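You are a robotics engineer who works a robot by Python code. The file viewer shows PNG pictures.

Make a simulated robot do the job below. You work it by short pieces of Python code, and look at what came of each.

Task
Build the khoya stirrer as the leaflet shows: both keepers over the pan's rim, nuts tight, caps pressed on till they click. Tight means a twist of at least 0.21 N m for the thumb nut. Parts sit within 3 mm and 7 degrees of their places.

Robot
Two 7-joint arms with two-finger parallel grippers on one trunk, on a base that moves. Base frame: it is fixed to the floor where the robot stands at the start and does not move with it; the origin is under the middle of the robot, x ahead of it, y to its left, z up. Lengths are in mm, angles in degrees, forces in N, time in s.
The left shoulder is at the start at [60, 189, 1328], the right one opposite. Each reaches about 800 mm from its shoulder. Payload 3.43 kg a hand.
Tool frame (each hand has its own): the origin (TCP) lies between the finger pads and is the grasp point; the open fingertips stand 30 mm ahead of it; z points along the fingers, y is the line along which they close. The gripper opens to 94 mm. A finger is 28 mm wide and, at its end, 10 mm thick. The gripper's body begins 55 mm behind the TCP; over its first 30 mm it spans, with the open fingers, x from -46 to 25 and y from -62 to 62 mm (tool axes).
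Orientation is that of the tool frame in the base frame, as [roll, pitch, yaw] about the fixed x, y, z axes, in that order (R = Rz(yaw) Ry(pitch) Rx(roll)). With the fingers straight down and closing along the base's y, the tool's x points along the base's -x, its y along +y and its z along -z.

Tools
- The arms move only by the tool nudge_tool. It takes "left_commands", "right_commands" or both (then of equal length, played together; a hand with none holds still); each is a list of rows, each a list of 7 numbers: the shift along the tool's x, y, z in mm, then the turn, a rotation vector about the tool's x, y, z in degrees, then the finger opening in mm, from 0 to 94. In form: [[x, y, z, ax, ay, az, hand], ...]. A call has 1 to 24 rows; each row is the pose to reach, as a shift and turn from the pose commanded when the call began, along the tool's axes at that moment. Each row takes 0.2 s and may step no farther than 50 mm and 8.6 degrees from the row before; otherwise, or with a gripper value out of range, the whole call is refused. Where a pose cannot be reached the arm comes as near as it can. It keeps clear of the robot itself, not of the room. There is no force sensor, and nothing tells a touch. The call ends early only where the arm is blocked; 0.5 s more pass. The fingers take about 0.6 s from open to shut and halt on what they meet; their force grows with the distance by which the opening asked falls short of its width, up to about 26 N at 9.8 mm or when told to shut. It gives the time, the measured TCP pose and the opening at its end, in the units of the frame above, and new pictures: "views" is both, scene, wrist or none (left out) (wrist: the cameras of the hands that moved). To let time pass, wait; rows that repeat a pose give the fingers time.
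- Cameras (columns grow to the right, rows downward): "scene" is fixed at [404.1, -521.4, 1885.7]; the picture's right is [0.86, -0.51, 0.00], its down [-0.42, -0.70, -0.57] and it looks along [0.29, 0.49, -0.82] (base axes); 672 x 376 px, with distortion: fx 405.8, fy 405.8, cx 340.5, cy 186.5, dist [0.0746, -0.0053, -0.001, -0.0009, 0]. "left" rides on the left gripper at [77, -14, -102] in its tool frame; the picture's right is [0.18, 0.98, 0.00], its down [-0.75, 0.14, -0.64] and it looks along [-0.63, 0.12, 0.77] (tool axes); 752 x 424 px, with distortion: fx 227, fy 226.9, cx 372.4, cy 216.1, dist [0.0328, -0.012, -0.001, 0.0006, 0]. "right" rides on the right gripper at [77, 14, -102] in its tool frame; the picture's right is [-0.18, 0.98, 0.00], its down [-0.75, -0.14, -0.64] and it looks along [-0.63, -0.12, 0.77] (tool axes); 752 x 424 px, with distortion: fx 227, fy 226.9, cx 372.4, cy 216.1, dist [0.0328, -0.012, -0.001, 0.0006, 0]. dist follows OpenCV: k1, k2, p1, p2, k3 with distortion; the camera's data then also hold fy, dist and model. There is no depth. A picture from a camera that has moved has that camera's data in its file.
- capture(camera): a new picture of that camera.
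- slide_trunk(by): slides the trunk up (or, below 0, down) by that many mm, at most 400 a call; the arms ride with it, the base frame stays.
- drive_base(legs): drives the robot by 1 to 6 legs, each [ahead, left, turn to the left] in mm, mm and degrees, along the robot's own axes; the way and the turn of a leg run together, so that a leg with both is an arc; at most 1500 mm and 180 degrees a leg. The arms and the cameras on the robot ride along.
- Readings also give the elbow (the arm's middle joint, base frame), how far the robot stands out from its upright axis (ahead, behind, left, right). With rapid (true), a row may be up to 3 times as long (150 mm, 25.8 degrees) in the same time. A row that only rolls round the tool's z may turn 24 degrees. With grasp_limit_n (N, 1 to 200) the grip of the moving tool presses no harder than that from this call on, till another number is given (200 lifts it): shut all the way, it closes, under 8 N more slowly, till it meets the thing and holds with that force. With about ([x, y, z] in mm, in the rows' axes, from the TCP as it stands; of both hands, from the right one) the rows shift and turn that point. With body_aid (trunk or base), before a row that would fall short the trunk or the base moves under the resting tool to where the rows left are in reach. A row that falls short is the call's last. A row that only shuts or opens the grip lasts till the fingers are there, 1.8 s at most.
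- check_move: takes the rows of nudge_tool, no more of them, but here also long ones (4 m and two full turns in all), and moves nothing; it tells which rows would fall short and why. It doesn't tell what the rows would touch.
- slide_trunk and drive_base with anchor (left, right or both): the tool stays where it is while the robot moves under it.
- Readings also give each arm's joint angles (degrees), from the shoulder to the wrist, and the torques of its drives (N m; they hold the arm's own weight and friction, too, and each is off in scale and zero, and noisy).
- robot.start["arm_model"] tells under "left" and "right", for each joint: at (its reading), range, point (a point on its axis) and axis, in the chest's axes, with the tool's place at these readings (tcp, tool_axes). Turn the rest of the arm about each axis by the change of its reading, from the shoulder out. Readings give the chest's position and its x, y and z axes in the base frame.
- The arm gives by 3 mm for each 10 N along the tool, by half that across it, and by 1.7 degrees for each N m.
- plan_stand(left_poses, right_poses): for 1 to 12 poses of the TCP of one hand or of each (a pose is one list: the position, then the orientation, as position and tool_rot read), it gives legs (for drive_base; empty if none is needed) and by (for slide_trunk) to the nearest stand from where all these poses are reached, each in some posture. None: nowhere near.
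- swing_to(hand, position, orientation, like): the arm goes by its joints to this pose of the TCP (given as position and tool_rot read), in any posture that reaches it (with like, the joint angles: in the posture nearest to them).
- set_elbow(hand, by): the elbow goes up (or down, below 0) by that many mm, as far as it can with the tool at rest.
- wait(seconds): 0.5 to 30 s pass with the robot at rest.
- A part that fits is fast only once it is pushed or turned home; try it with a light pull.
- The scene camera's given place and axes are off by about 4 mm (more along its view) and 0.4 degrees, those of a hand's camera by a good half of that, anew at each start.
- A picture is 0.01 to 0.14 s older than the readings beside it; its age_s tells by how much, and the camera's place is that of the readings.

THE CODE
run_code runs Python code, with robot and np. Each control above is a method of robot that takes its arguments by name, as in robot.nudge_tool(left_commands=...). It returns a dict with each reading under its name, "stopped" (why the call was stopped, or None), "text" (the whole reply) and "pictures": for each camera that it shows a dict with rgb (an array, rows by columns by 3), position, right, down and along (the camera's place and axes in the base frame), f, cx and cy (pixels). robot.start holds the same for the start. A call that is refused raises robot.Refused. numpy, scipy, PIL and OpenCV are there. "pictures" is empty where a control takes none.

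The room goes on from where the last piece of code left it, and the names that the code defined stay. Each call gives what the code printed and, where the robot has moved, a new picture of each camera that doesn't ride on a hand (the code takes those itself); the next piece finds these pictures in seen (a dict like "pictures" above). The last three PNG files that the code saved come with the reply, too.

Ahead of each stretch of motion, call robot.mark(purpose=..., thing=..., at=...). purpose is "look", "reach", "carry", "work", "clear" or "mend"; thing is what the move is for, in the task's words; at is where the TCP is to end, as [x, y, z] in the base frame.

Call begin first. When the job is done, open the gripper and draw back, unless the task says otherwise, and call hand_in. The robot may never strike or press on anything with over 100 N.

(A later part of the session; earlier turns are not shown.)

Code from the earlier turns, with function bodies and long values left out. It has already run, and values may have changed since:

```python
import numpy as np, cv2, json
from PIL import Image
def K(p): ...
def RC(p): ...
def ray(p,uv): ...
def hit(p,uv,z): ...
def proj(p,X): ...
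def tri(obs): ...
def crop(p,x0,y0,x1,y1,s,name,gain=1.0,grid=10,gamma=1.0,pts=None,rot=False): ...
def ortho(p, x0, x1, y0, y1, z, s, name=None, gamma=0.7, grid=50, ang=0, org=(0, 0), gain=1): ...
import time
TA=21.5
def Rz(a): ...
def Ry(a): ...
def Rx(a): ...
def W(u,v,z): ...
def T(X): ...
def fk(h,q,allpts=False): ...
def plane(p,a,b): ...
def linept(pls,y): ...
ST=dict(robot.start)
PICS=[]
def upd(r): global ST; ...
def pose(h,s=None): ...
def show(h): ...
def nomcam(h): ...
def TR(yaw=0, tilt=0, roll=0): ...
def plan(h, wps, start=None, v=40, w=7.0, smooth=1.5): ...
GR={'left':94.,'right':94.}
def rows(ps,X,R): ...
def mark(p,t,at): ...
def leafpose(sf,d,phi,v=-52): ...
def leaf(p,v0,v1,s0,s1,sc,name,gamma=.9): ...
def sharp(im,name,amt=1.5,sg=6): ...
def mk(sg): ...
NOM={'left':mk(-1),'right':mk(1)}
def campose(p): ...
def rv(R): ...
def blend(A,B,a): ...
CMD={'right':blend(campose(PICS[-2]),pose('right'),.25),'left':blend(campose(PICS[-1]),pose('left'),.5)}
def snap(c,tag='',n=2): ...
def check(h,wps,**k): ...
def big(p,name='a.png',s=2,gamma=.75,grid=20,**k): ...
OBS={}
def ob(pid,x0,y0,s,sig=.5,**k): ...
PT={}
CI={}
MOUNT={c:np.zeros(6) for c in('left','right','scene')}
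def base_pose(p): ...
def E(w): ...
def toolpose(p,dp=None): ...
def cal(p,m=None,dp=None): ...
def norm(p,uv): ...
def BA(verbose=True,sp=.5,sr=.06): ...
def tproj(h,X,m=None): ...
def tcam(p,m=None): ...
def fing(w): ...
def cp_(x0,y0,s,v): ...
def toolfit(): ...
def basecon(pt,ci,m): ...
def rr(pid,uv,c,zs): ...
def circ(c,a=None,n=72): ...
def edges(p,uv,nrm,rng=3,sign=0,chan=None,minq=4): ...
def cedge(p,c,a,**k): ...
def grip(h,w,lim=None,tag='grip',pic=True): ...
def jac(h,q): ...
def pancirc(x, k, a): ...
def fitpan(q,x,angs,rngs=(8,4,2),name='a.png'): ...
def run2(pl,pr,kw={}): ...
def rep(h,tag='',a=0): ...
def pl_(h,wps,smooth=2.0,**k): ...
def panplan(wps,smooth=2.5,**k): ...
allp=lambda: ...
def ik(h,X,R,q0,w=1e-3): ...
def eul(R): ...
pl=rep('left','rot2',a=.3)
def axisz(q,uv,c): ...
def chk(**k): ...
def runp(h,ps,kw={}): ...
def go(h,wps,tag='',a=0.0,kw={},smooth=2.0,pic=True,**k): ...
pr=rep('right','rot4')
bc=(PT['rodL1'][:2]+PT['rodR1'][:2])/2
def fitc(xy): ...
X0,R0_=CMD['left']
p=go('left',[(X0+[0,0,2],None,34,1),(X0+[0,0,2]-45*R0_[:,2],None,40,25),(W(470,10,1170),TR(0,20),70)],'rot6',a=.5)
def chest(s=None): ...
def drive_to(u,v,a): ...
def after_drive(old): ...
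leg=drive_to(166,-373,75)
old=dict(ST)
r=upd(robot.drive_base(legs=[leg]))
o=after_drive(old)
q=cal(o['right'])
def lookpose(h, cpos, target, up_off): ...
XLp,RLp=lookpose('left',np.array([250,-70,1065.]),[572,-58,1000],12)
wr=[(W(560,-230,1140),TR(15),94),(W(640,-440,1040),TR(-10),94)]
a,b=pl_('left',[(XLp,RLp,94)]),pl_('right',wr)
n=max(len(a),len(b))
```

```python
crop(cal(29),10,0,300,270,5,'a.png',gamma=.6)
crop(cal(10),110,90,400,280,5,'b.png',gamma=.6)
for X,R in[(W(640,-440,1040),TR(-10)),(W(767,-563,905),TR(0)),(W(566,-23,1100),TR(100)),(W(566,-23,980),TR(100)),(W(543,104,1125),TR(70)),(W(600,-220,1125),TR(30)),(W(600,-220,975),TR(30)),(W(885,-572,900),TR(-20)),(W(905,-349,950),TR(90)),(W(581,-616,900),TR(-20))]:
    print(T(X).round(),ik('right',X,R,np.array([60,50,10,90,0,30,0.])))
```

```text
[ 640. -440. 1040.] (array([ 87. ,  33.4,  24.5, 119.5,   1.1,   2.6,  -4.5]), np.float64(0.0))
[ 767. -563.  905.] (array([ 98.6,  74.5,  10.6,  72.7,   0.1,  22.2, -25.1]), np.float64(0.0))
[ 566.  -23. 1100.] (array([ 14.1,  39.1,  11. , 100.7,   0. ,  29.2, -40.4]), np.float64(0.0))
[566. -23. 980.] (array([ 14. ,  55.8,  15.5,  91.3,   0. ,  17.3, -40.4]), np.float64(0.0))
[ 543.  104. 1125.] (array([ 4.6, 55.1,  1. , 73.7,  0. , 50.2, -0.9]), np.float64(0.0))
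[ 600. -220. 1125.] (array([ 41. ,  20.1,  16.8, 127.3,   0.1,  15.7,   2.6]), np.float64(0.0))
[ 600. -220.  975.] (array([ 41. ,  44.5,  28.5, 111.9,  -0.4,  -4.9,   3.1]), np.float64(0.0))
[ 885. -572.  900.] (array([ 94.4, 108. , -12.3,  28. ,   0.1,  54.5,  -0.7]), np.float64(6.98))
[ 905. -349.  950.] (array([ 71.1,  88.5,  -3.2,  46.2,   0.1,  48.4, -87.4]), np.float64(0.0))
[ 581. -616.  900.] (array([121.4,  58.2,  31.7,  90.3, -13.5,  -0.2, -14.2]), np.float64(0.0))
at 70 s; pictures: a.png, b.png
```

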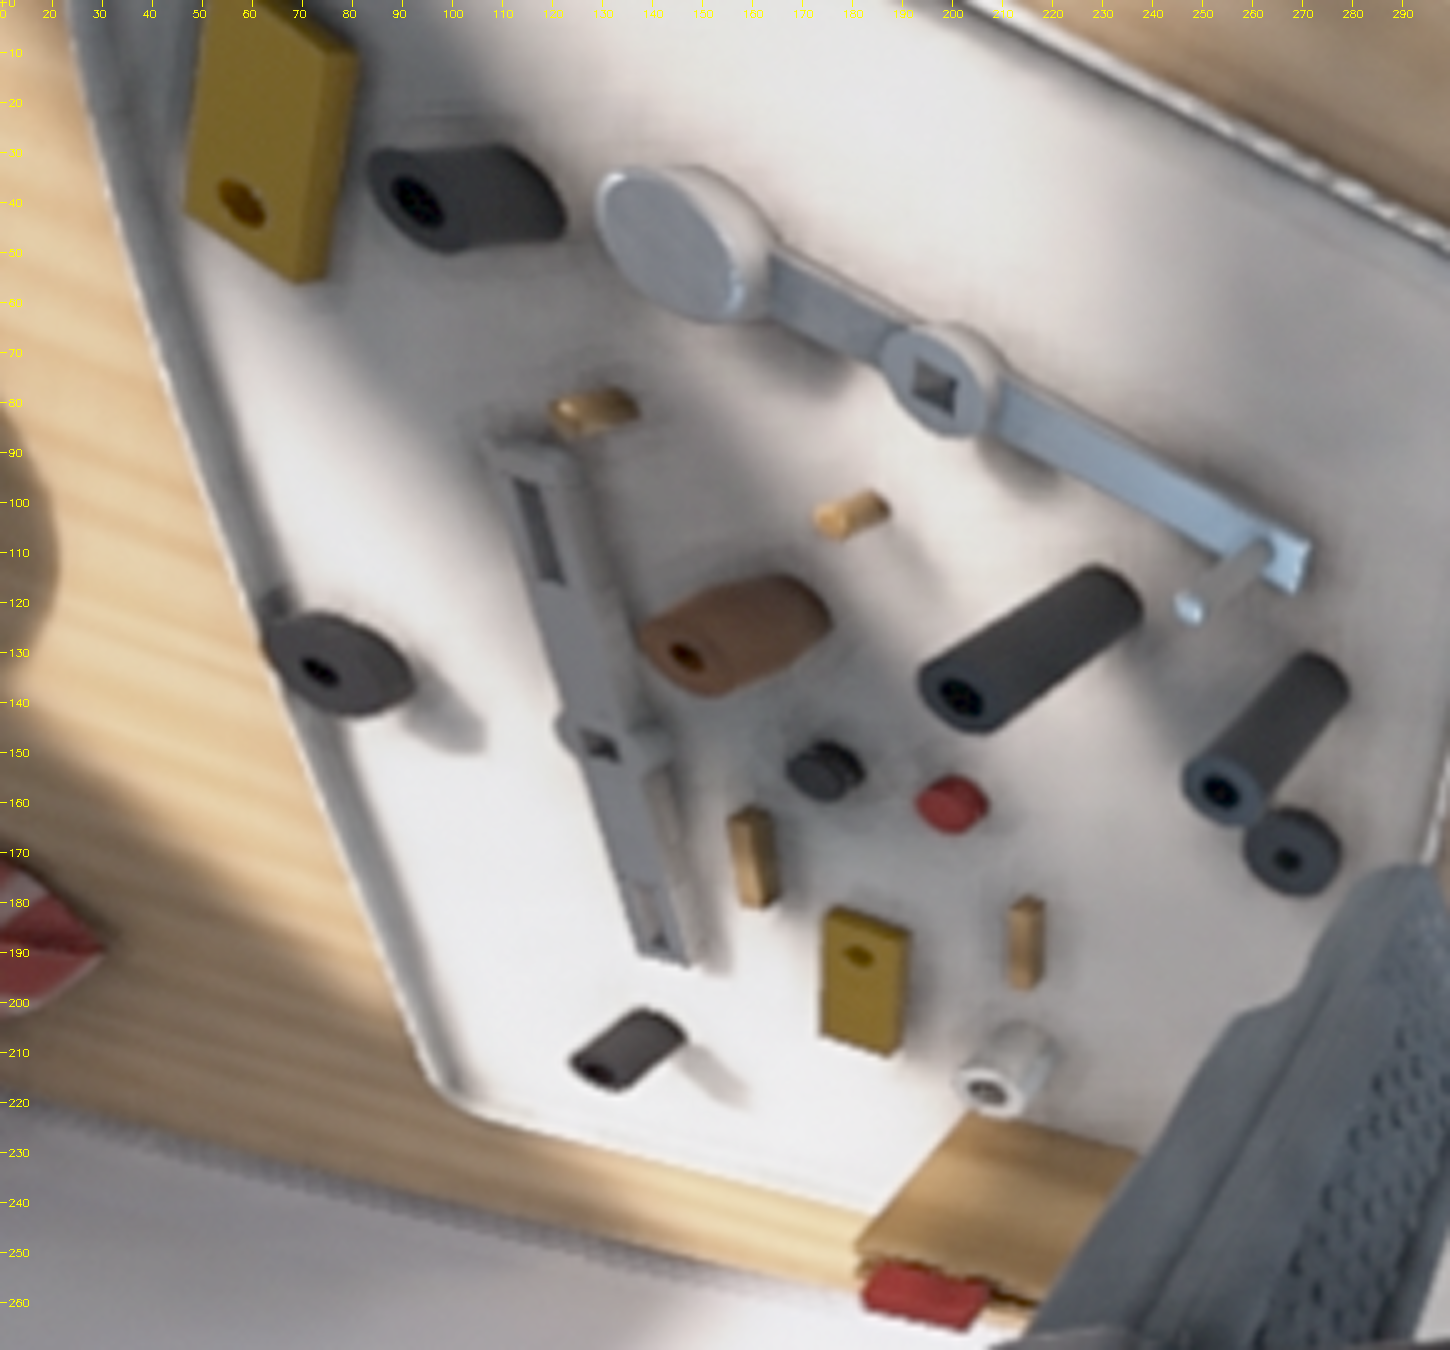

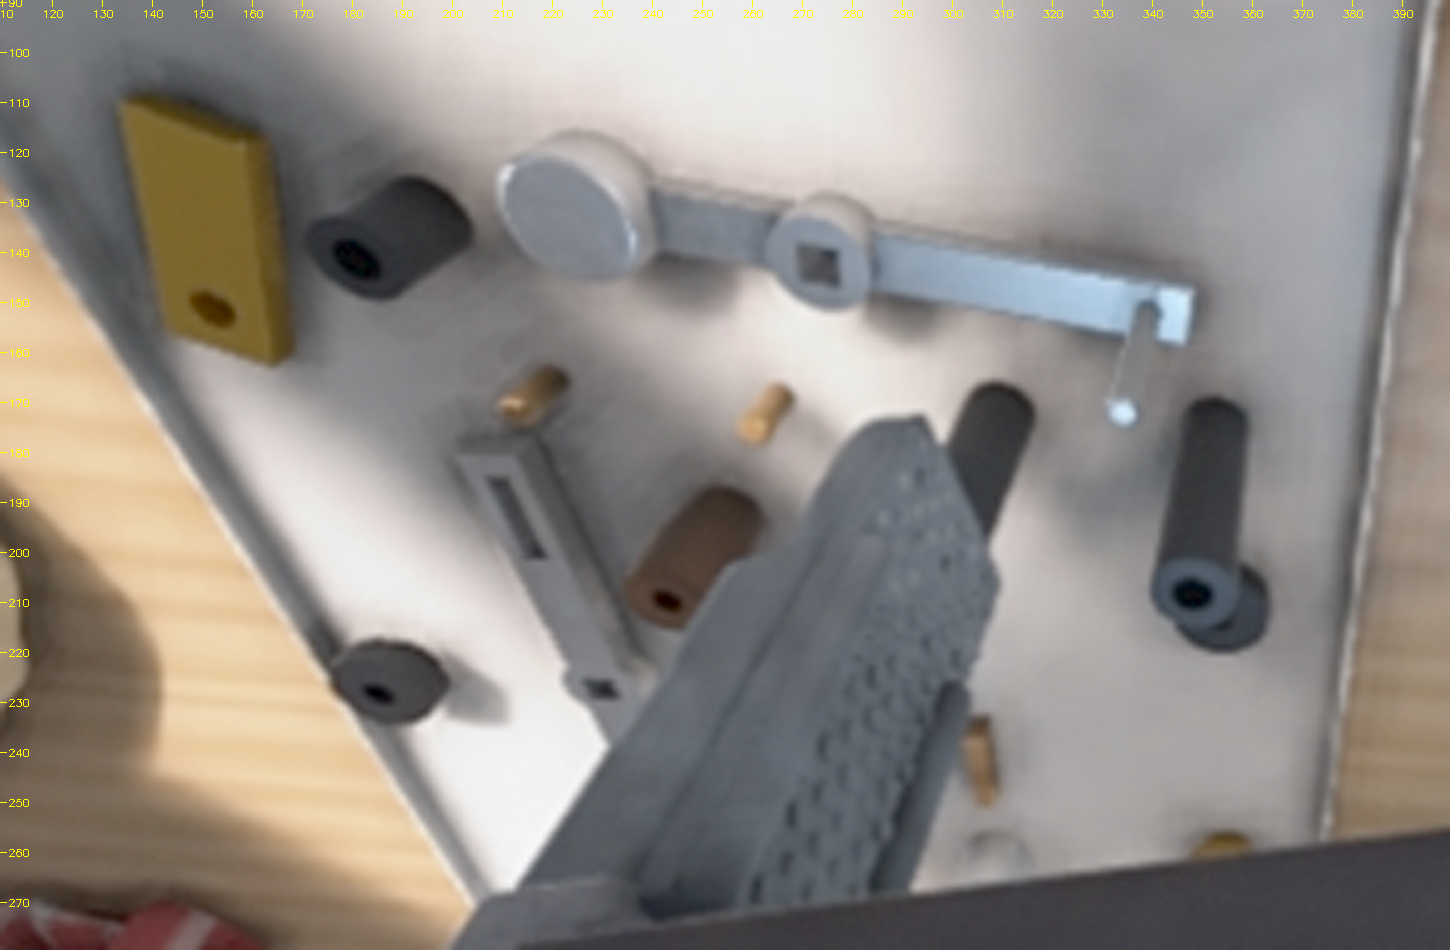

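```python
ob(29,10,0,5,.6,keep2=(241,204),short2=(419,203),crank=(936,385),pin0=(1189,607),grip=(686,657),long2=(962,698),long1=(1220,791),nut1=(1287,860),nut2=(320,672),arm=(599,746),short1=(597,1072),keep1=(859,956),collar=(989,1092),peg1=(829,521),peg2=(567,413),capr=(945,808),capk=(816,776),slotN=(540,531))
ob(10,110,90,5,.6,keep2=(211,310),short2=(357,259),crank=(819,265),pin0=(1122,411),grip=(667,600),long1=(1192,594),nut2=(377,692),arm=(600,690),peg1=(753,429),peg2=(513,406),slotN=(517,517))
ob(0,305,150,5,.5,keep2=(675,801),short2=(546,755),crank=(361,640),pin0=(244,498),grip=(551,542),long2=(362,474),long1=(261,407),nut1=(316,383),nut2=(828,602),arm=(702,533),short1=(858,340),keep1=(645,384),collar=(596,273),capr=(516,452),capk=(581,489),bush=(443,213),slotN=(638,637),slotF=(759,438))
ob(29,10,0,5,1.0,slotF=(650,917))
ob(33,0,0,2,.8,bush=(265,341),nut1=(126,143))
ob(36,0,0,2,.8,bush=(404,309),nut1=(322,194),long1=(213,173),long2=(121,156),pin0=(158,92),rodL1=(889,299),rodR1=(363,272))
parts=['keep1','keep2','short1','short2','long1','long2','nut1','nut2','arm','slotN','slotF','collar','bush','crank','pin0','grip','capr','capk','peg1','peg2']
t0=time.time();BA(parts+['rodL1','rodR1']);print(time.time()-t0)
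```

```text
rms 0.69 bad {(9, 'RNI'): [-2.9, 0.2]} {('x', 0): np.float64(3.1)}
left [ 2.52 -1.44 -3.75 -0.12  0.08 -0.04] +- [0.52 0.23 0.92 0.07 0.05 0.05]
right [-2.78 -1.16  3.64 -0.16  0.05  0.01] +- [0.5  0.22 0.9  0.08 0.06 0.05]
scene [ 2.51 -3.83  5.22 -0.36 -0.21  0.18] +- [2.57 1.85 3.12 0.13 0.12 0.07]
arm [ 730.25 -566.39  876.07] +- [1.96 1.57 2.31]
bush [ 812.34 -343.91  882.42] +- [1.91 1.27 1.91]
capk [ 712.54 -501.57  875.94] +- [2.01 1.41 2.65]
capr [ 708.13 -462.06  876.45] +- [2.11 1.31 2.84]
collar [ 824.4  -439.91  895.45] +- [2.73 1.26 2.85]
crank [ 564.38 -457.22  881.08] +- [1.29 1.2  2.6 ]
grip [ 658.53 -509.93  909.88] +- [1.64 1.34 2.18]
keep1 [ 792.45 -495.43  873.69] +- [2.46 1.42 2.78]
keep2 [ 595.44 -627.13  873.71] +- [1.28 1.74 2.12]
long1 [ 612.24 -354.    948.87] +- [1.13 0.72 1.64]
long2 [ 615.46 -419.06  944.97] +- [1.28 1.17 1.84]
nut1 [ 674.51 -350.03  881.33] +- [1.19 0.99 1.59]
nut2 [ 732.3  -637.85  882.05] +- [1.85 1.78 2.14]
peg1 [ 612.64 -483.57  886.26] +- [5.3  5.14 8.95]
peg2 [ 621.57 -560.73  868.4 ] +- [ 7.83 10.32 13.39]
pin0 [ 574.2  -373.07  927.36] +- [1.   0.76 1.7 ]
rodL1 [ 543.39  104.19 1025.64] +- [0.58 0.37 0.94]
rodR1 [ 601.58 -220.33 1025.67] +- [0.74 0.45 0.96]
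short1 [ 875.19 -578.3   895.92] +- [2.64 1.67 2.47]
short2 [ 568.25 -565.92  892.64] +- [1.17 1.53 2.1 ]
slotF [ 800.46 -562.55  875.98] +- [2.59 1.65 3.07]
slotN [ 657.92 -569.36  875.  ] +- [1.6  1.57 2.26]
7.118305444717407
at 70 s; pictures: none, as the robot has not moved
```

```python
def go2(wl,wr,smooth=2.0,**k):
    a,b=pl_('left',wl,smooth=smooth,**k),pl_('right',wr,smooth=smooth,**k);n=max(len(a),len(b));a=(a+[a[-1]]*n)[:n];b=(b+[b[-1]]*n)[:n]
    st=int(np.ceil(n/24));chk(left_commands=rows(a[::-1][::st][::-1],*CMD['left']),right_commands=rows(b[::-1][::st][::-1],*CMD['right']))
    r=run2(a,b)
    if 'out of reach' in r['text']: print(r['text']);raise RuntimeError('short')
    time.sleep(.8)
mark('reach','blade arm',W(766,-564.6,897))
go2([(XLp,RLp,94)],[(W(600,-250,1125),TR(65),70),(W(715,-500,1020),TR(15),50)],w=8)
pl=rep('left','parkB',a=.6);pr=rep('right','arm1',a=.5)
q=cal(pr);big(q,'a.png',gamma=.65,pts=proj(q,[W(*PT[n]) for n in parts]))
q=cal(pl);big(q,'b.png',pts=proj(q,np.r_[circ(CI['rim2']),allp()]))
```

```text
Traceback (most recent call last):
  File "code55", line 9, in <module>
    go2([(XLp,RLp,94)],[(W(600,-250,1125),TR(65),70),(W(715,-500,1020),TR(15),50)],w=8)
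    ~~~^^^^^^^^^^^^^^^^^^^^^^^^^^^^^^^^^^^^^^^^^^^^^^^^^^^^^^^^^^^^^^^^^^^^^^^^^^^^^^^^
  File "code55", line 4, in go2
    st=int(np.ceil(n/24));chk(left_commands=rows(a[::-1][::st][::-1],*CMD['left']),right_commands=rows(b[::-1][::st][::-1],*CMD['right']))
                          ~~~^^^^^^^^^^^^^^^^^^^^^^^^^^^^^^^^^^^^^^^^^^^^^^^^^^^^^^^^^^^^^^^^^^^^^^^^^^^^^^^^^^^^^^^^^^^^^^^^^^^^^^^^^^^^^
  File "code44", line 4, in chk
    if 'every row is in reach' not in t: raise RuntimeError(t)
                                         ^^^^^^^^^^^^^^^^^^^^^
RuntimeError: left hand would fall short: row 7, 8, 9, 10, 11, 12, 13, 14, 15, 16, 17, 18 (row 7: joint 2, 7 at its end (1 is at the shoulder); short by 5.0 mm and 4.0 degrees; another posture of the arm reaches the last pose; with body_aid the robot looks for a place from which the rows are in reach)
at 70 s; pictures: scene
```

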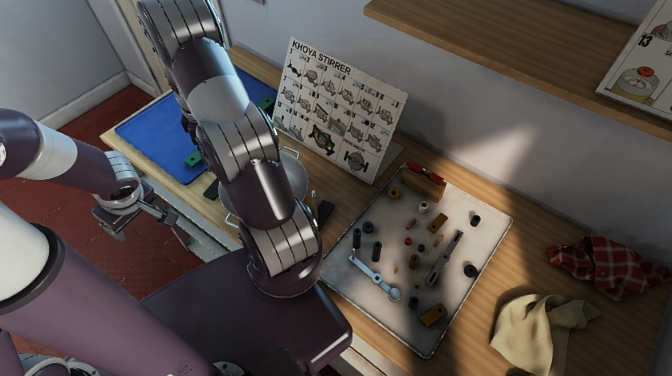

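```python
def jpath(h,X1,R1,q1,n,g1):
    c,C=chest();q0=np.array(ST[h+'_joint angles']);X0,R0=CMD[h]
    def F(q): x,r=fk(h,q);return C@x+c,C@r
    a,b=F(q0),F(q1);out=[]
    for i in range(1,n+1):
        t=i/n;s=t-np.sin(2*np.pi*t)/(2*np.pi)*.6;x,r=F(q0+(q1-q0)*s)
        out.append((x+(X0-a[0])*(1-s)+(X1-b[0])*s,E(rv(R0@a[1].T)*(1-s)+rv(R1@b[1].T)*s)@r,GR[h]+(g1-GR[h])*s))
    return out
q1,_=ik('left',XLp,RLp,np.array(ST['left_joint angles']))
a=jpath('left',XLp,RLp,q1,22,94)
print([T(p[0]).round().tolist() for p in a[::3]],max(np.linalg.norm(rv(a[i][1].T@a[i+1][1])) for i in range(len(a)-1)))
b=pl_('right',[(W(600,-250,1125),TR(65),70),(W(715,-500,1020),TR(15),50)],w=7);print(len(b));b=(b+[b[-1]]*24)[:len(a)]
print(robot.check_move(left_commands=rows(a,*CMD['left']),right_commands=rows(b,*CMD['right']))['text'])
```

```text
[[264.0, -39.0, 1167.0], [280.0, -41.0, 1151.0], [305.0, -46.0, 1126.0], [338.0, -51.0, 1102.0], [365.0, -54.0, 1089.0], [377.0, -54.0, 1089.0], [379.0, -51.0, 1093.0], [378.0, -49.0, 1096.0]] 8.06099002729833
19
every row is in reach
at 70 s; pictures: scene
```

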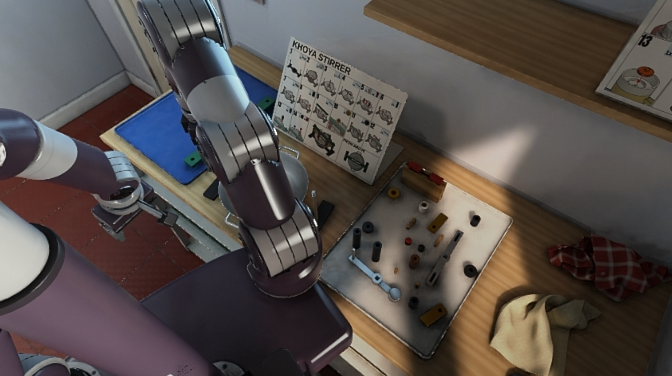

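```python
r=run2(a,b);print('out of reach' in r['text']);time.sleep(.8)
pl=rep('left','parkB',a=.6);pr=rep('right','arm1',a=.5)
q=cal(pr);big(q,'a.png',gamma=.65,pts=proj(q,[W(*PT[n]) for n in parts]))
q=cal(pl);big(q,'b.png',pts=proj(q,np.r_[circ(CI['rim2']),allp()]))
```

```text
False
#39 left parkB cmdT [ 378.2  -49.4 1096.4] read-cmd [-0.5 -1.4 -1.1] cam-cmd [-0.2 -0.5 -0.9] rot [0.18 0.17 0.09] grip 93.9 
   q [-25.9, 11.4, 85.4, 69.3, -51.0, -57.2, 11.5] tq [-0.03, -10.31, -8.95, -1.86, 0.24, -1.03, -0.15] t 76.0
#40 right arm1 cmdT [ 715. -500. 1020.] read-cmd [1.2 2.  0. ] cam-cmd [2.1 1.9 1.2] rot [ 0.19 -0.08 -0.11] grip 50.2 
   q [93.1, 49.3, 11.3, 105.6, 0.9, 13.6, -35.3] tq [-0.11, -12.78, -6.9, -1.6, -0.01, 0.01, 0.06] t 76.0
at 76 s; pictures: scene, a.png, b.png
```

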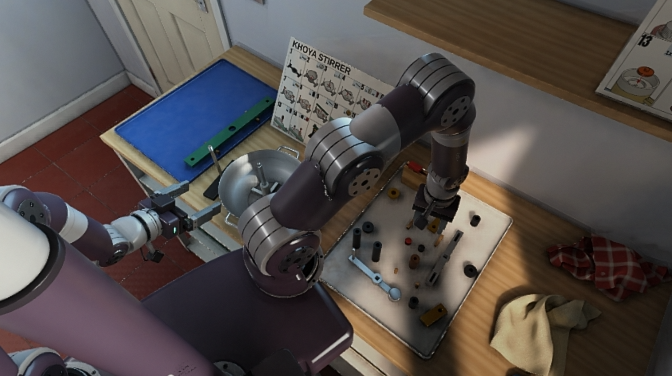

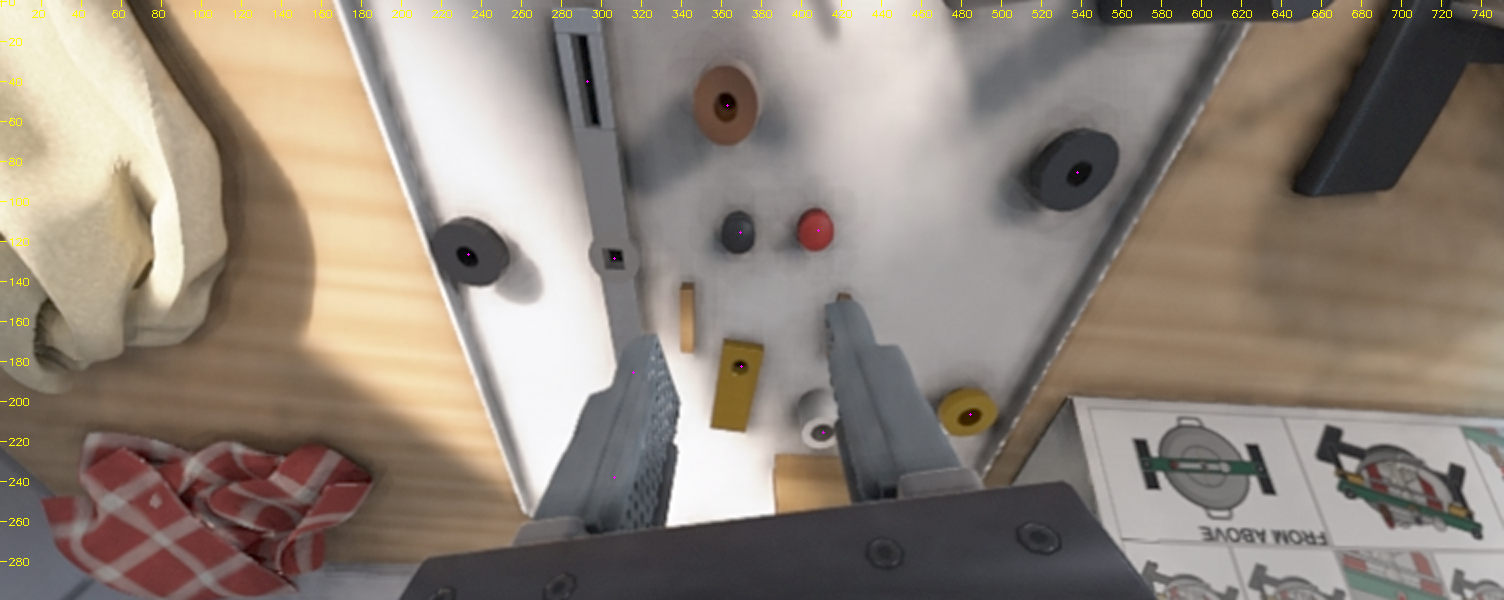

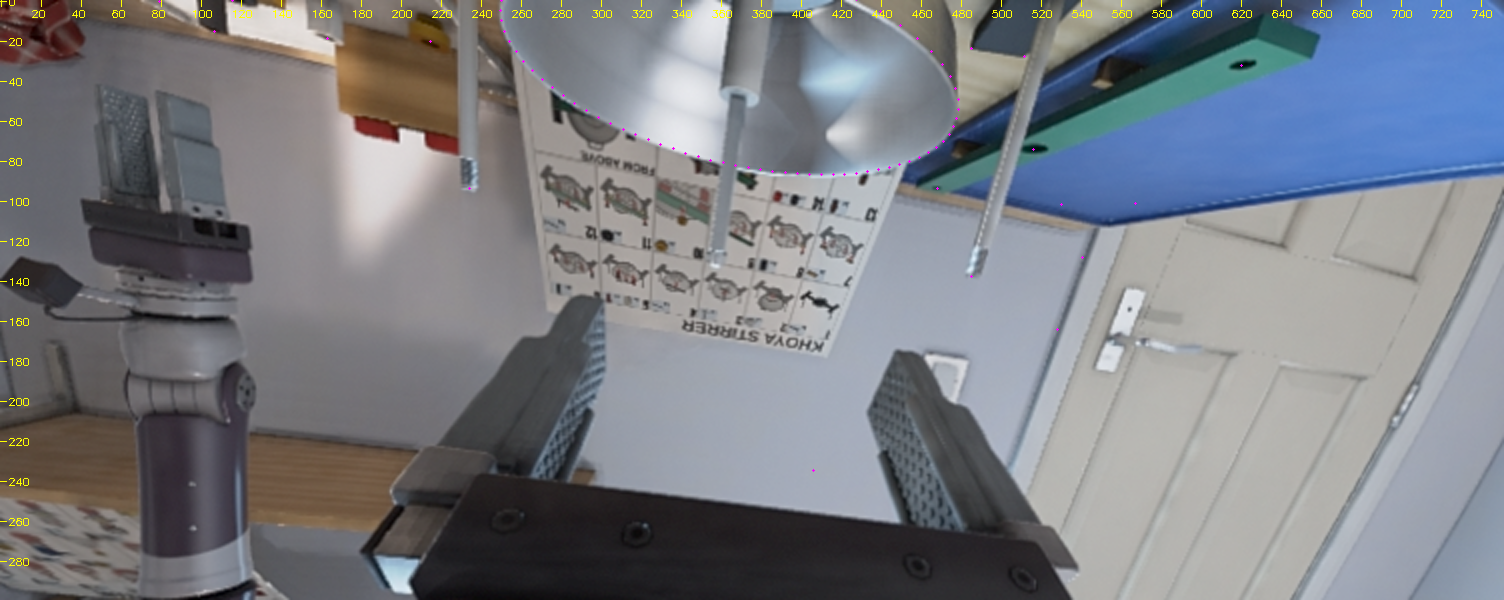

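```python
def tiles(p,pts,r=16,s=10,name='a.png',gamma=.65,cols=5,gain=1):
    out=[];org={}
    for n,uv in pts.items():
        x0=int(np.clip(round(uv[0])-r,0,p['rgb'].shape[1]-2*r));y0=int(np.clip(round(uv[1])-r,0,p['rgb'].shape[0]-2*r))
        im=crop(p,x0,y0,x0+2*r,y0+2*r,s,'/tmp/t.png',gamma=gamma,grid=0,pts=[uv],gain=gain);cv2.putText(im,n,(3,12),0,.45,(255,255,0),1);im[-1]=255;im[:,-1]=255
        i=len(out);org[n]=(x0-(i%cols)*2*r,y0-(i//cols)*2*r);out.append(im)
    while len(out)%cols and len(out)>cols: out.append(out[0]*0)
    Image.fromarray(np.vstack([np.hstack(out[i:i+cols]) for i in range(0,len(out),cols)])).save(name);TILES[p['id']]=(org,s)
TILES={}
def tob(pid,sig=.4,**k):
    org,s=TILES[pid]
    for n,v in k.items(): ob(pid,*org[n],s,sig,**{n:v})
def tuv(pid,n,v): org,s=TILES[pid];return cp_(*org[n],s,v)
def pp(q,ns): return {n:proj(q,W(*PT[n])) for n in ns}
PT['shaft2']=np.array([*bc,1045.2]);PT['hub2']=np.array([*bc,949.3])
q=cal(40);tiles(q,pp(q,['arm','grip','capr','capk','nut1','nut2','keep1','collar','bush','slotN']),r=20,s=8)
q=cal(39);tiles(q,pp(q,['rodL1','rodR1','shaft2','hub2','brN','brM','brF','LFI']),r=16,s=10,name='b.png',cols=4,gamma=.9)
q=cal(37);tiles(q,pp(q,['shaft2','hub2','brM','brF','LFO','LNO']),r=16,s=10,name='c.png',cols=3,gamma=.9)
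```

```text
at 76 s; pictures: b.png, t.png, c.png
```

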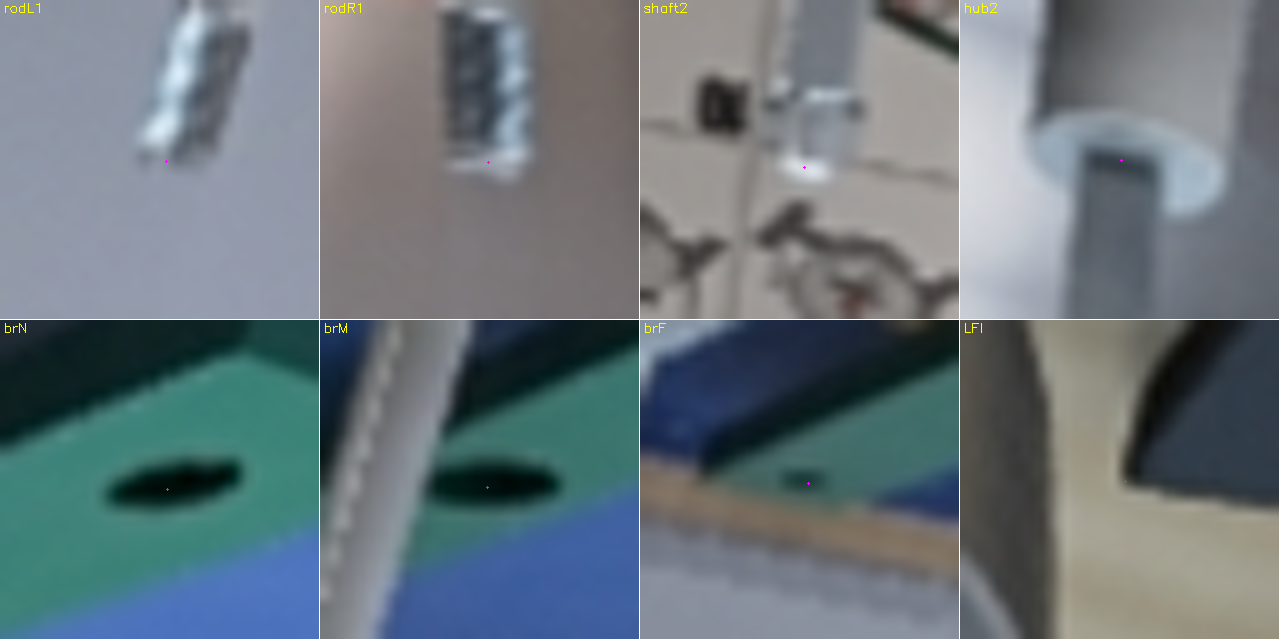

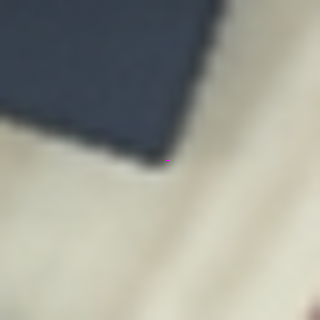

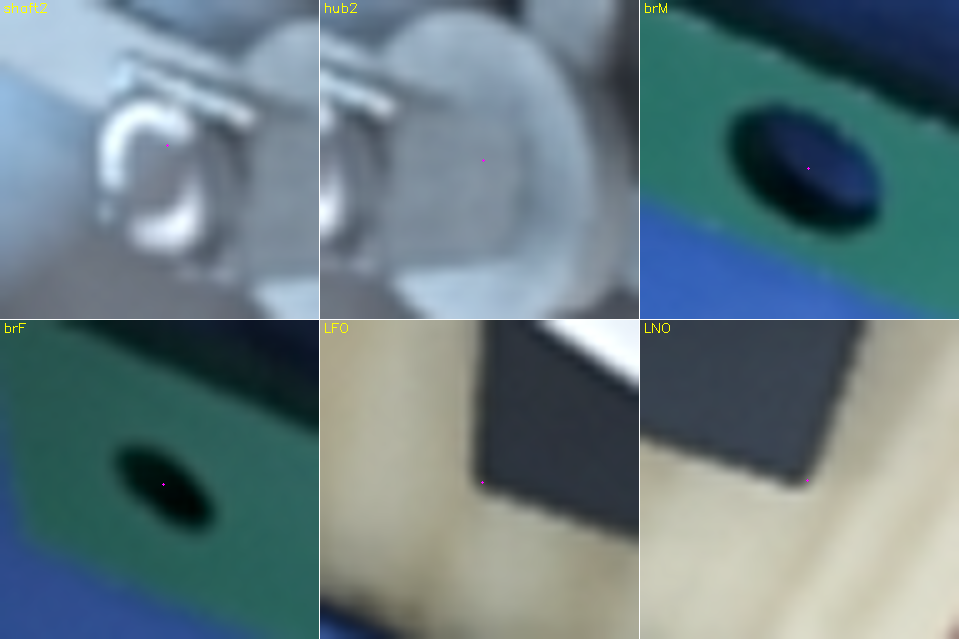

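```python
_c=open
def crop(p,x0,y0,x1,y1,s,name,gain=1.0,grid=10,gamma=1.0,pts=None,rot=False):
    im=p['rgb'][y0:y1,x0:x1].astype(np.float32)/255
    im=np.clip(im*gain,0,1)**gamma*255
    im=cv2.resize(im,None,fx=s,fy=s,interpolation=cv2.INTER_CUBIC).clip(0,255).astype(np.uint8).copy()
    if grid:
        for x in range((x0+grid-1)//grid*grid,x1,grid):
            X=int((x-x0+.5)*s);cv2.line(im,(X,0),(X,6),(255,255,0),1);cv2.putText(im,str(x),(X-10,17),0,.35,(255,255,0),1)
        for y in range((y0+grid-1)//grid*grid,y1,grid):
            Y=int((y-y0+.5)*s);cv2.line(im,(0,Y),(6,Y),(255,255,0),1);cv2.putText(im,str(y),(8,Y+4),0,.35,(255,255,0),1)
    if pts is not None:
        for q in np.array(pts).reshape(-1,2):
            if np.abs(q).max()<5000: cv2.circle(im,(int((q[0]-x0+.5)*s),int((q[1]-y0+.5)*s)),1,(255,0,255),-1)
    if rot: im=im[::-1,::-1]
    if name and not name.startswith('/tmp'): Image.fromarray(im).save(name)
    return im
tob(39,rodL1=(172,164),rodR1=(488,170),shaft2=(806,171),hub2=(1128,161),brN=(174,484),brM=(490,483),brF=(805,480),LFI=(1125,484))
tob(37,shaft2=(153,175),brM=(803,169),brF=(165,486),LFO=(476,487),LNO=(805,490))
q=cal(40);tiles(q,pp(q,['arm','grip','capr','capk','nut1','nut2','keep1','collar','bush','slotN']),r=20,s=8)
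```

```text
at 76 s; pictures: a.png
```

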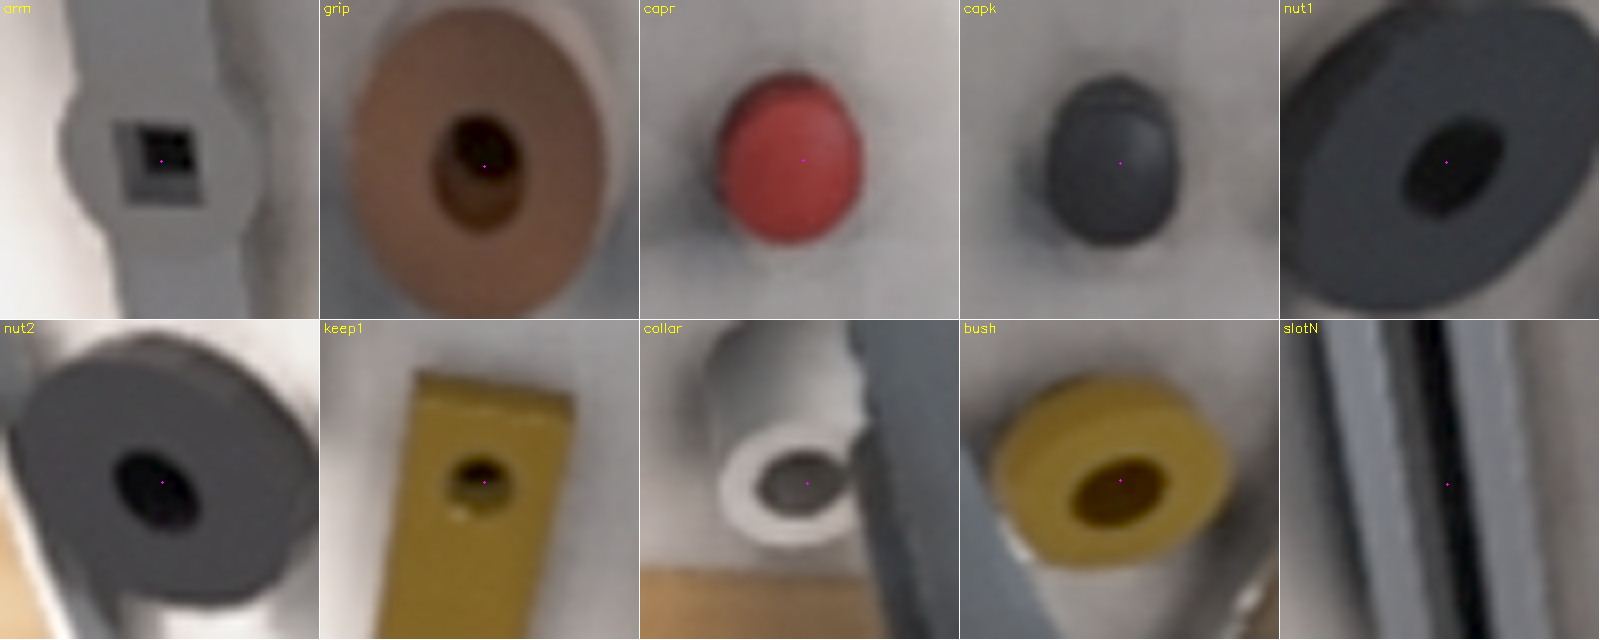

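```python
tob(40,arm=(158,165),grip=(479,175),nut1=(1453,166),nut2=(157,491),keep1=(480,488),collar=(800,484),bush=(1119,492))
tob(40,.8,capr=(790,170),capk=(1112,175))
ob(40,0,0,2,.8,RFO=(1313,193),RFI=(1392,188))
OBS.pop((40,'RFO'));OBS.pop((40,'RFI'))
for k in[k for k in OBS if k[1] in('peg1','peg2')]: OBS.pop(k)
parts=[n for n in parts if not n.startswith('peg')]
ob(35,305,0,5,.5,hub2=(366,682));PICS[35]['nocmd']=True
BA(['arm','keep1','collar','bush','nut1','nut2','grip','shaft2','hub2','rodL1','rodR1'])
Ra=TR(2.7);ea=np.array([np.cos(np.radians(2.7)),np.sin(np.radians(2.7))]);ga=PT['arm'][:2]+36*ea
p=go('right',[(W(*ga,945),Ra,40)],'arm2',a=.4)
q=cal(p);big(q,'a.png',gamma=.7,pts=proj(q,[W(*PT[n]) for n in parts]))
```

```text
rms 0.68 bad {(9, 'RNI'): [-2.9, 0.2]} {('x', 0): np.float64(3.1)}
left [ 2.67 -1.45 -3.66 -0.13  0.08 -0.03] +- [0.39 0.21 0.52 0.06 0.04 0.04]
right [-2.65 -1.12  3.71 -0.14  0.04  0.01] +- [0.38 0.19 0.53 0.07 0.05 0.04]
scene [ 1.83 -3.58  7.19 -0.41 -0.16  0.17] +- [2.43 1.83 2.57 0.13 0.11 0.06]
arm [ 730.44 -566.95  875.5 ] +- [0.98 0.82 1.68]
bush [ 813.18 -344.08  883.02] +- [0.89 0.63 1.06]
collar [ 825.16 -440.61  894.03] +- [1.57 0.67 1.79]
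grip [ 658.82 -510.4   909.32] +- [0.59 0.53 1.22]
hub2 [572.15 -57.44 949.02] +- [1.12 0.49 0.87]
keep1 [ 793.27 -496.04  872.81] +- [1.44 0.65 2.  ]
nut1 [ 674.19 -349.74  881.87] +- [0.56 0.51 0.87]
nut2 [ 733.21 -639.07  881.05] +- [1.03 1.18 1.7 ]
rodL1 [ 543.26  104.3  1025.7 ] +- [0.4  0.33 0.55]
rodR1 [ 601.49 -220.33 1025.78] +- [0.53 0.39 0.56]
shaft2 [ 572.47  -57.12 1045.3 ] +- [0.5  0.47 0.75]
#41 right arm2 cmdT [ 766.4 -565.3  945. ] read-cmd [ 0.6 -2.5 -0.2] cam-cmd [ 0.3 -1.2 -0.9] rot [-0.02  0.4   0.01] grip 40.3 
   q [99.1, 69.8, 6.5, 81.1, -0.5, 22.9, -27.8] tq [-0.31, -15.32, -7.87, -2.2, -0.04, 0.02, 0.07] t 77.3
at 77 s; pictures: scene, a.png
```

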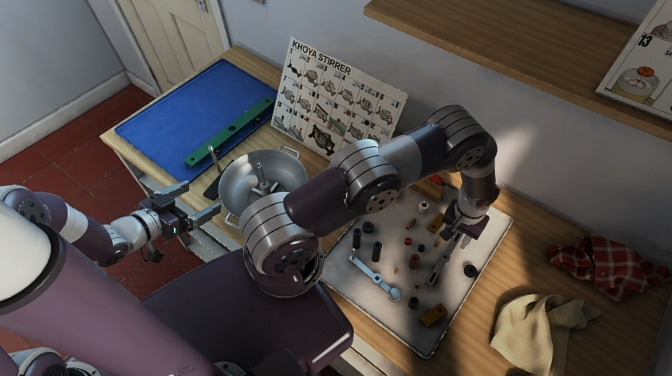

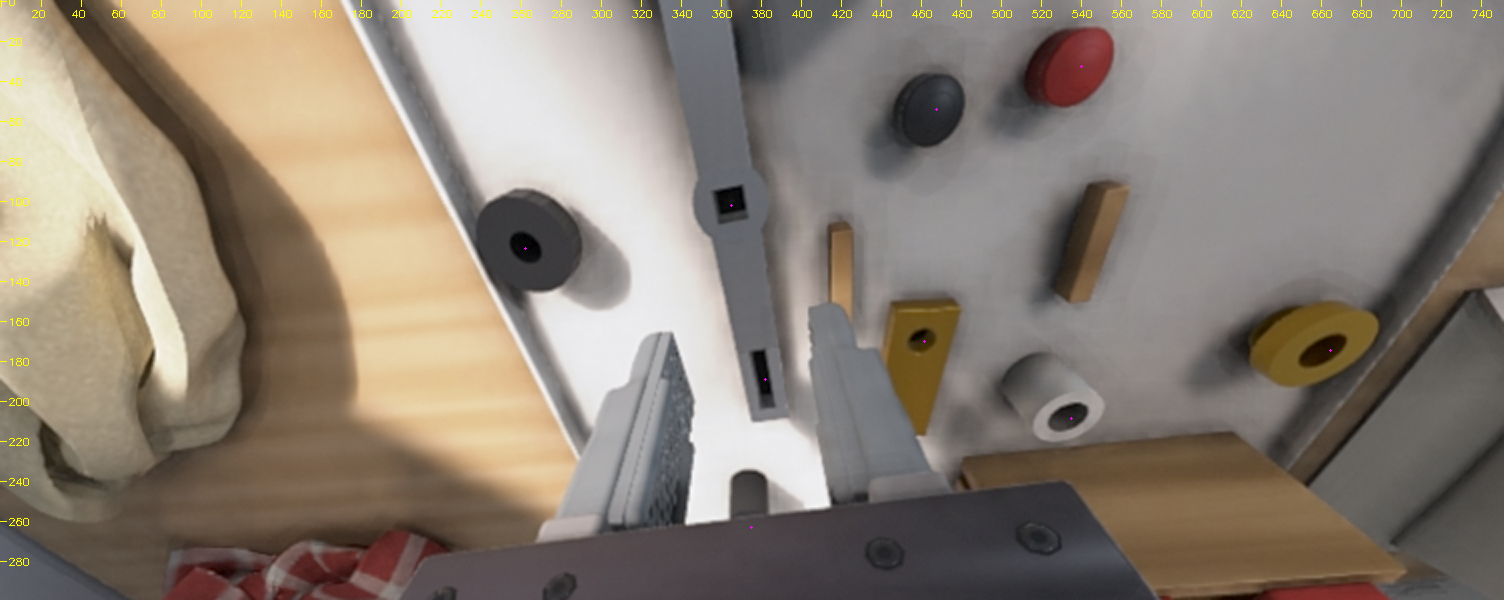

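```python
a=ortho(q,-60,110,-50,70,875.5,6,grid=10,ang=TA+2.7,org=W(*PT['arm'][:2],0)[:2],gamma=.8)
b=ortho(cal(40),-110,60,-50,70,875.5,6,grid=10,ang=TA+2.7,org=W(*PT['arm'][:2],0)[:2],gamma=.8)
Image.fromarray(np.hstack([a,b])).save('a.png')
tiles(q,pp(q,['arm','capr','capk','nut2','keep1','collar','bush']),r=26,s=7,name='b.png',cols=4)
```

```text
at 77 s; pictures: a.png, b.png
```

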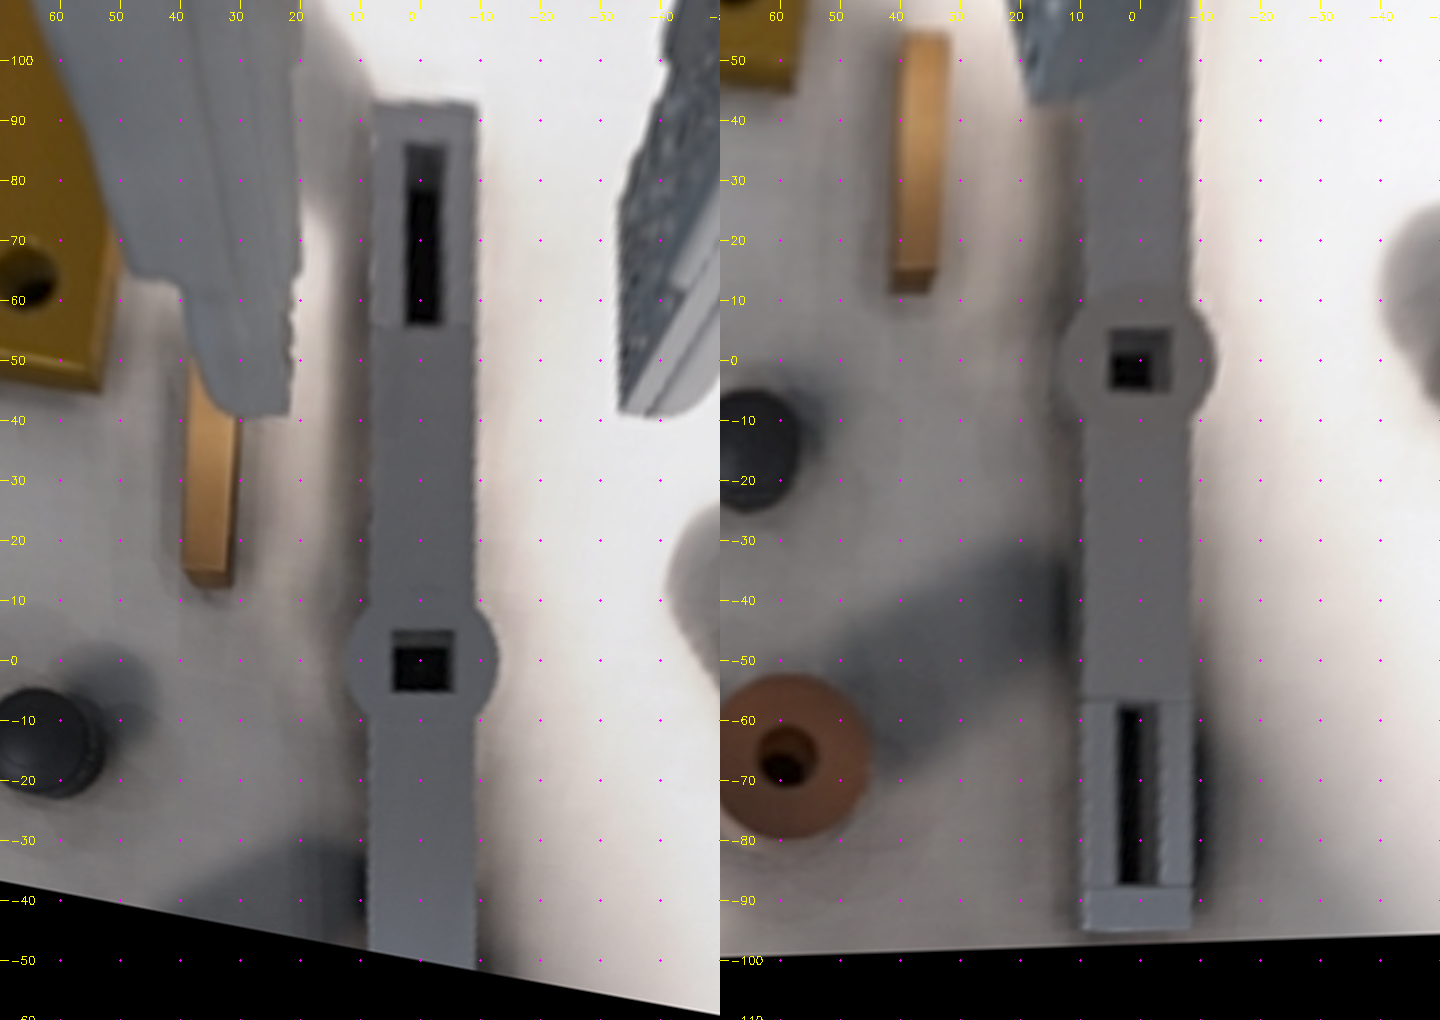

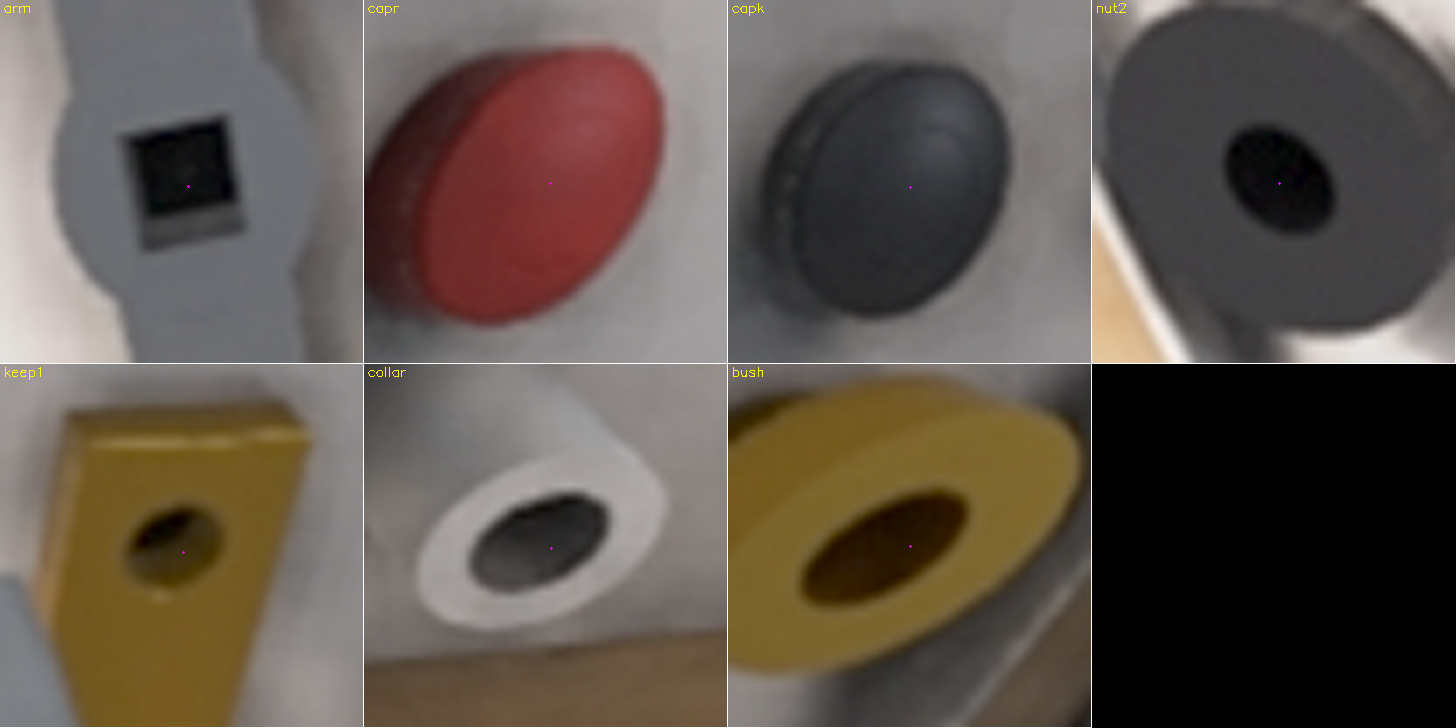

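```python
tob(41,arm=(183,183),nut2=(1280,180),keep1=(174,547),collar=(539,543),bush=(885,548))
tob(41,.8,capr=(543,183),capk=(905,187))
BA(['arm','keep1','collar','bush','nut2','capr','capk'])
def off(p):
    # measured tool place (fit) minus the commanded one, for this picture
    if isinstance(p,int): p=PICS[p]
    return toolpose(p)[0]-CMD[p['cam']][0]
d=off(41);print(T(d))
Ra=TR(2.4);ea=np.array([np.cos(np.radians(2.4)),np.sin(np.radians(2.4))]);ga=PT['arm'][:2]+36*ea
Xa=W(*ga,896.5)-d
mark('reach','blade arm',Xa)
p=go('right',[(Xa+[0,0,18],Ra,28,18),(Xa,Ra,28,8)],'arm3')
pg=grip('right',0)
a=crop(cal(p),300,70,460,260,4,None);b=crop(cal(pg),300,70,460,260,4,None);Image.fromarray(np.hstack([a,b])).save('a.png')
```

```text
rms 0.67 bad {(9, 'RNI'): [-3.0, 0.1]} {('x', 0): np.float64(3.1)}
left [ 2.65 -1.44 -3.68 -0.13  0.08 -0.02] +- [0.39 0.21 0.52 0.06 0.04 0.04]
right [-2.67 -1.13  3.68 -0.13  0.04  0.02] +- [0.37 0.19 0.53 0.07 0.04 0.04]
scene [ 1.83 -3.68  7.63 -0.42 -0.16  0.19] +- [2.42 1.84 2.42 0.13 0.1  0.06]
arm [ 730.34 -567.23  875.15] +- [0.62 0.49 1.32]
bush [ 814.06 -344.39  882.06] +- [0.65 0.62 0.86]
capk [ 713.56 -502.52  874.56] +- [0.6  0.52 1.3 ]
capr [ 709.25 -463.16  874.58] +- [0.57 0.58 1.18]
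collar [ 825.51 -440.85  893.12] +- [0.96 0.63 1.14]
keep1 [ 793.45 -496.41  871.84] +- [0.91 0.49 1.36]
nut2 [ 733.12 -639.14  880.81] +- [0.71 0.9  1.49]
[ 0.18 -0.47  0.31]
#42 right arm3 cmdT [ 766.1 -565.3  896.2] read-cmd [-0.6 -2.  -0.3] cam-cmd [ 1.1 -1.7 -0.3] rot [-0.08 -0.27  0.38] grip 29.3 
   q [99.1, 78.0, 6.9, 74.2, 0.0, 20.6, -28.3] tq [0.12, -14.83, -7.81, -2.27, 0.06, -0.07, 0.01] t 78.9
#43 grip grip 17.2 read-cmd [ 0.9 -2.1 -0.4] cam-cmd [ 1.3 -0.9  0.5] tq [-0.3, -14.65, -7.72, -2.22, 0.04, 0.09, 0.05] t 79.5
at 80 s; pictures: scene, a.png
```

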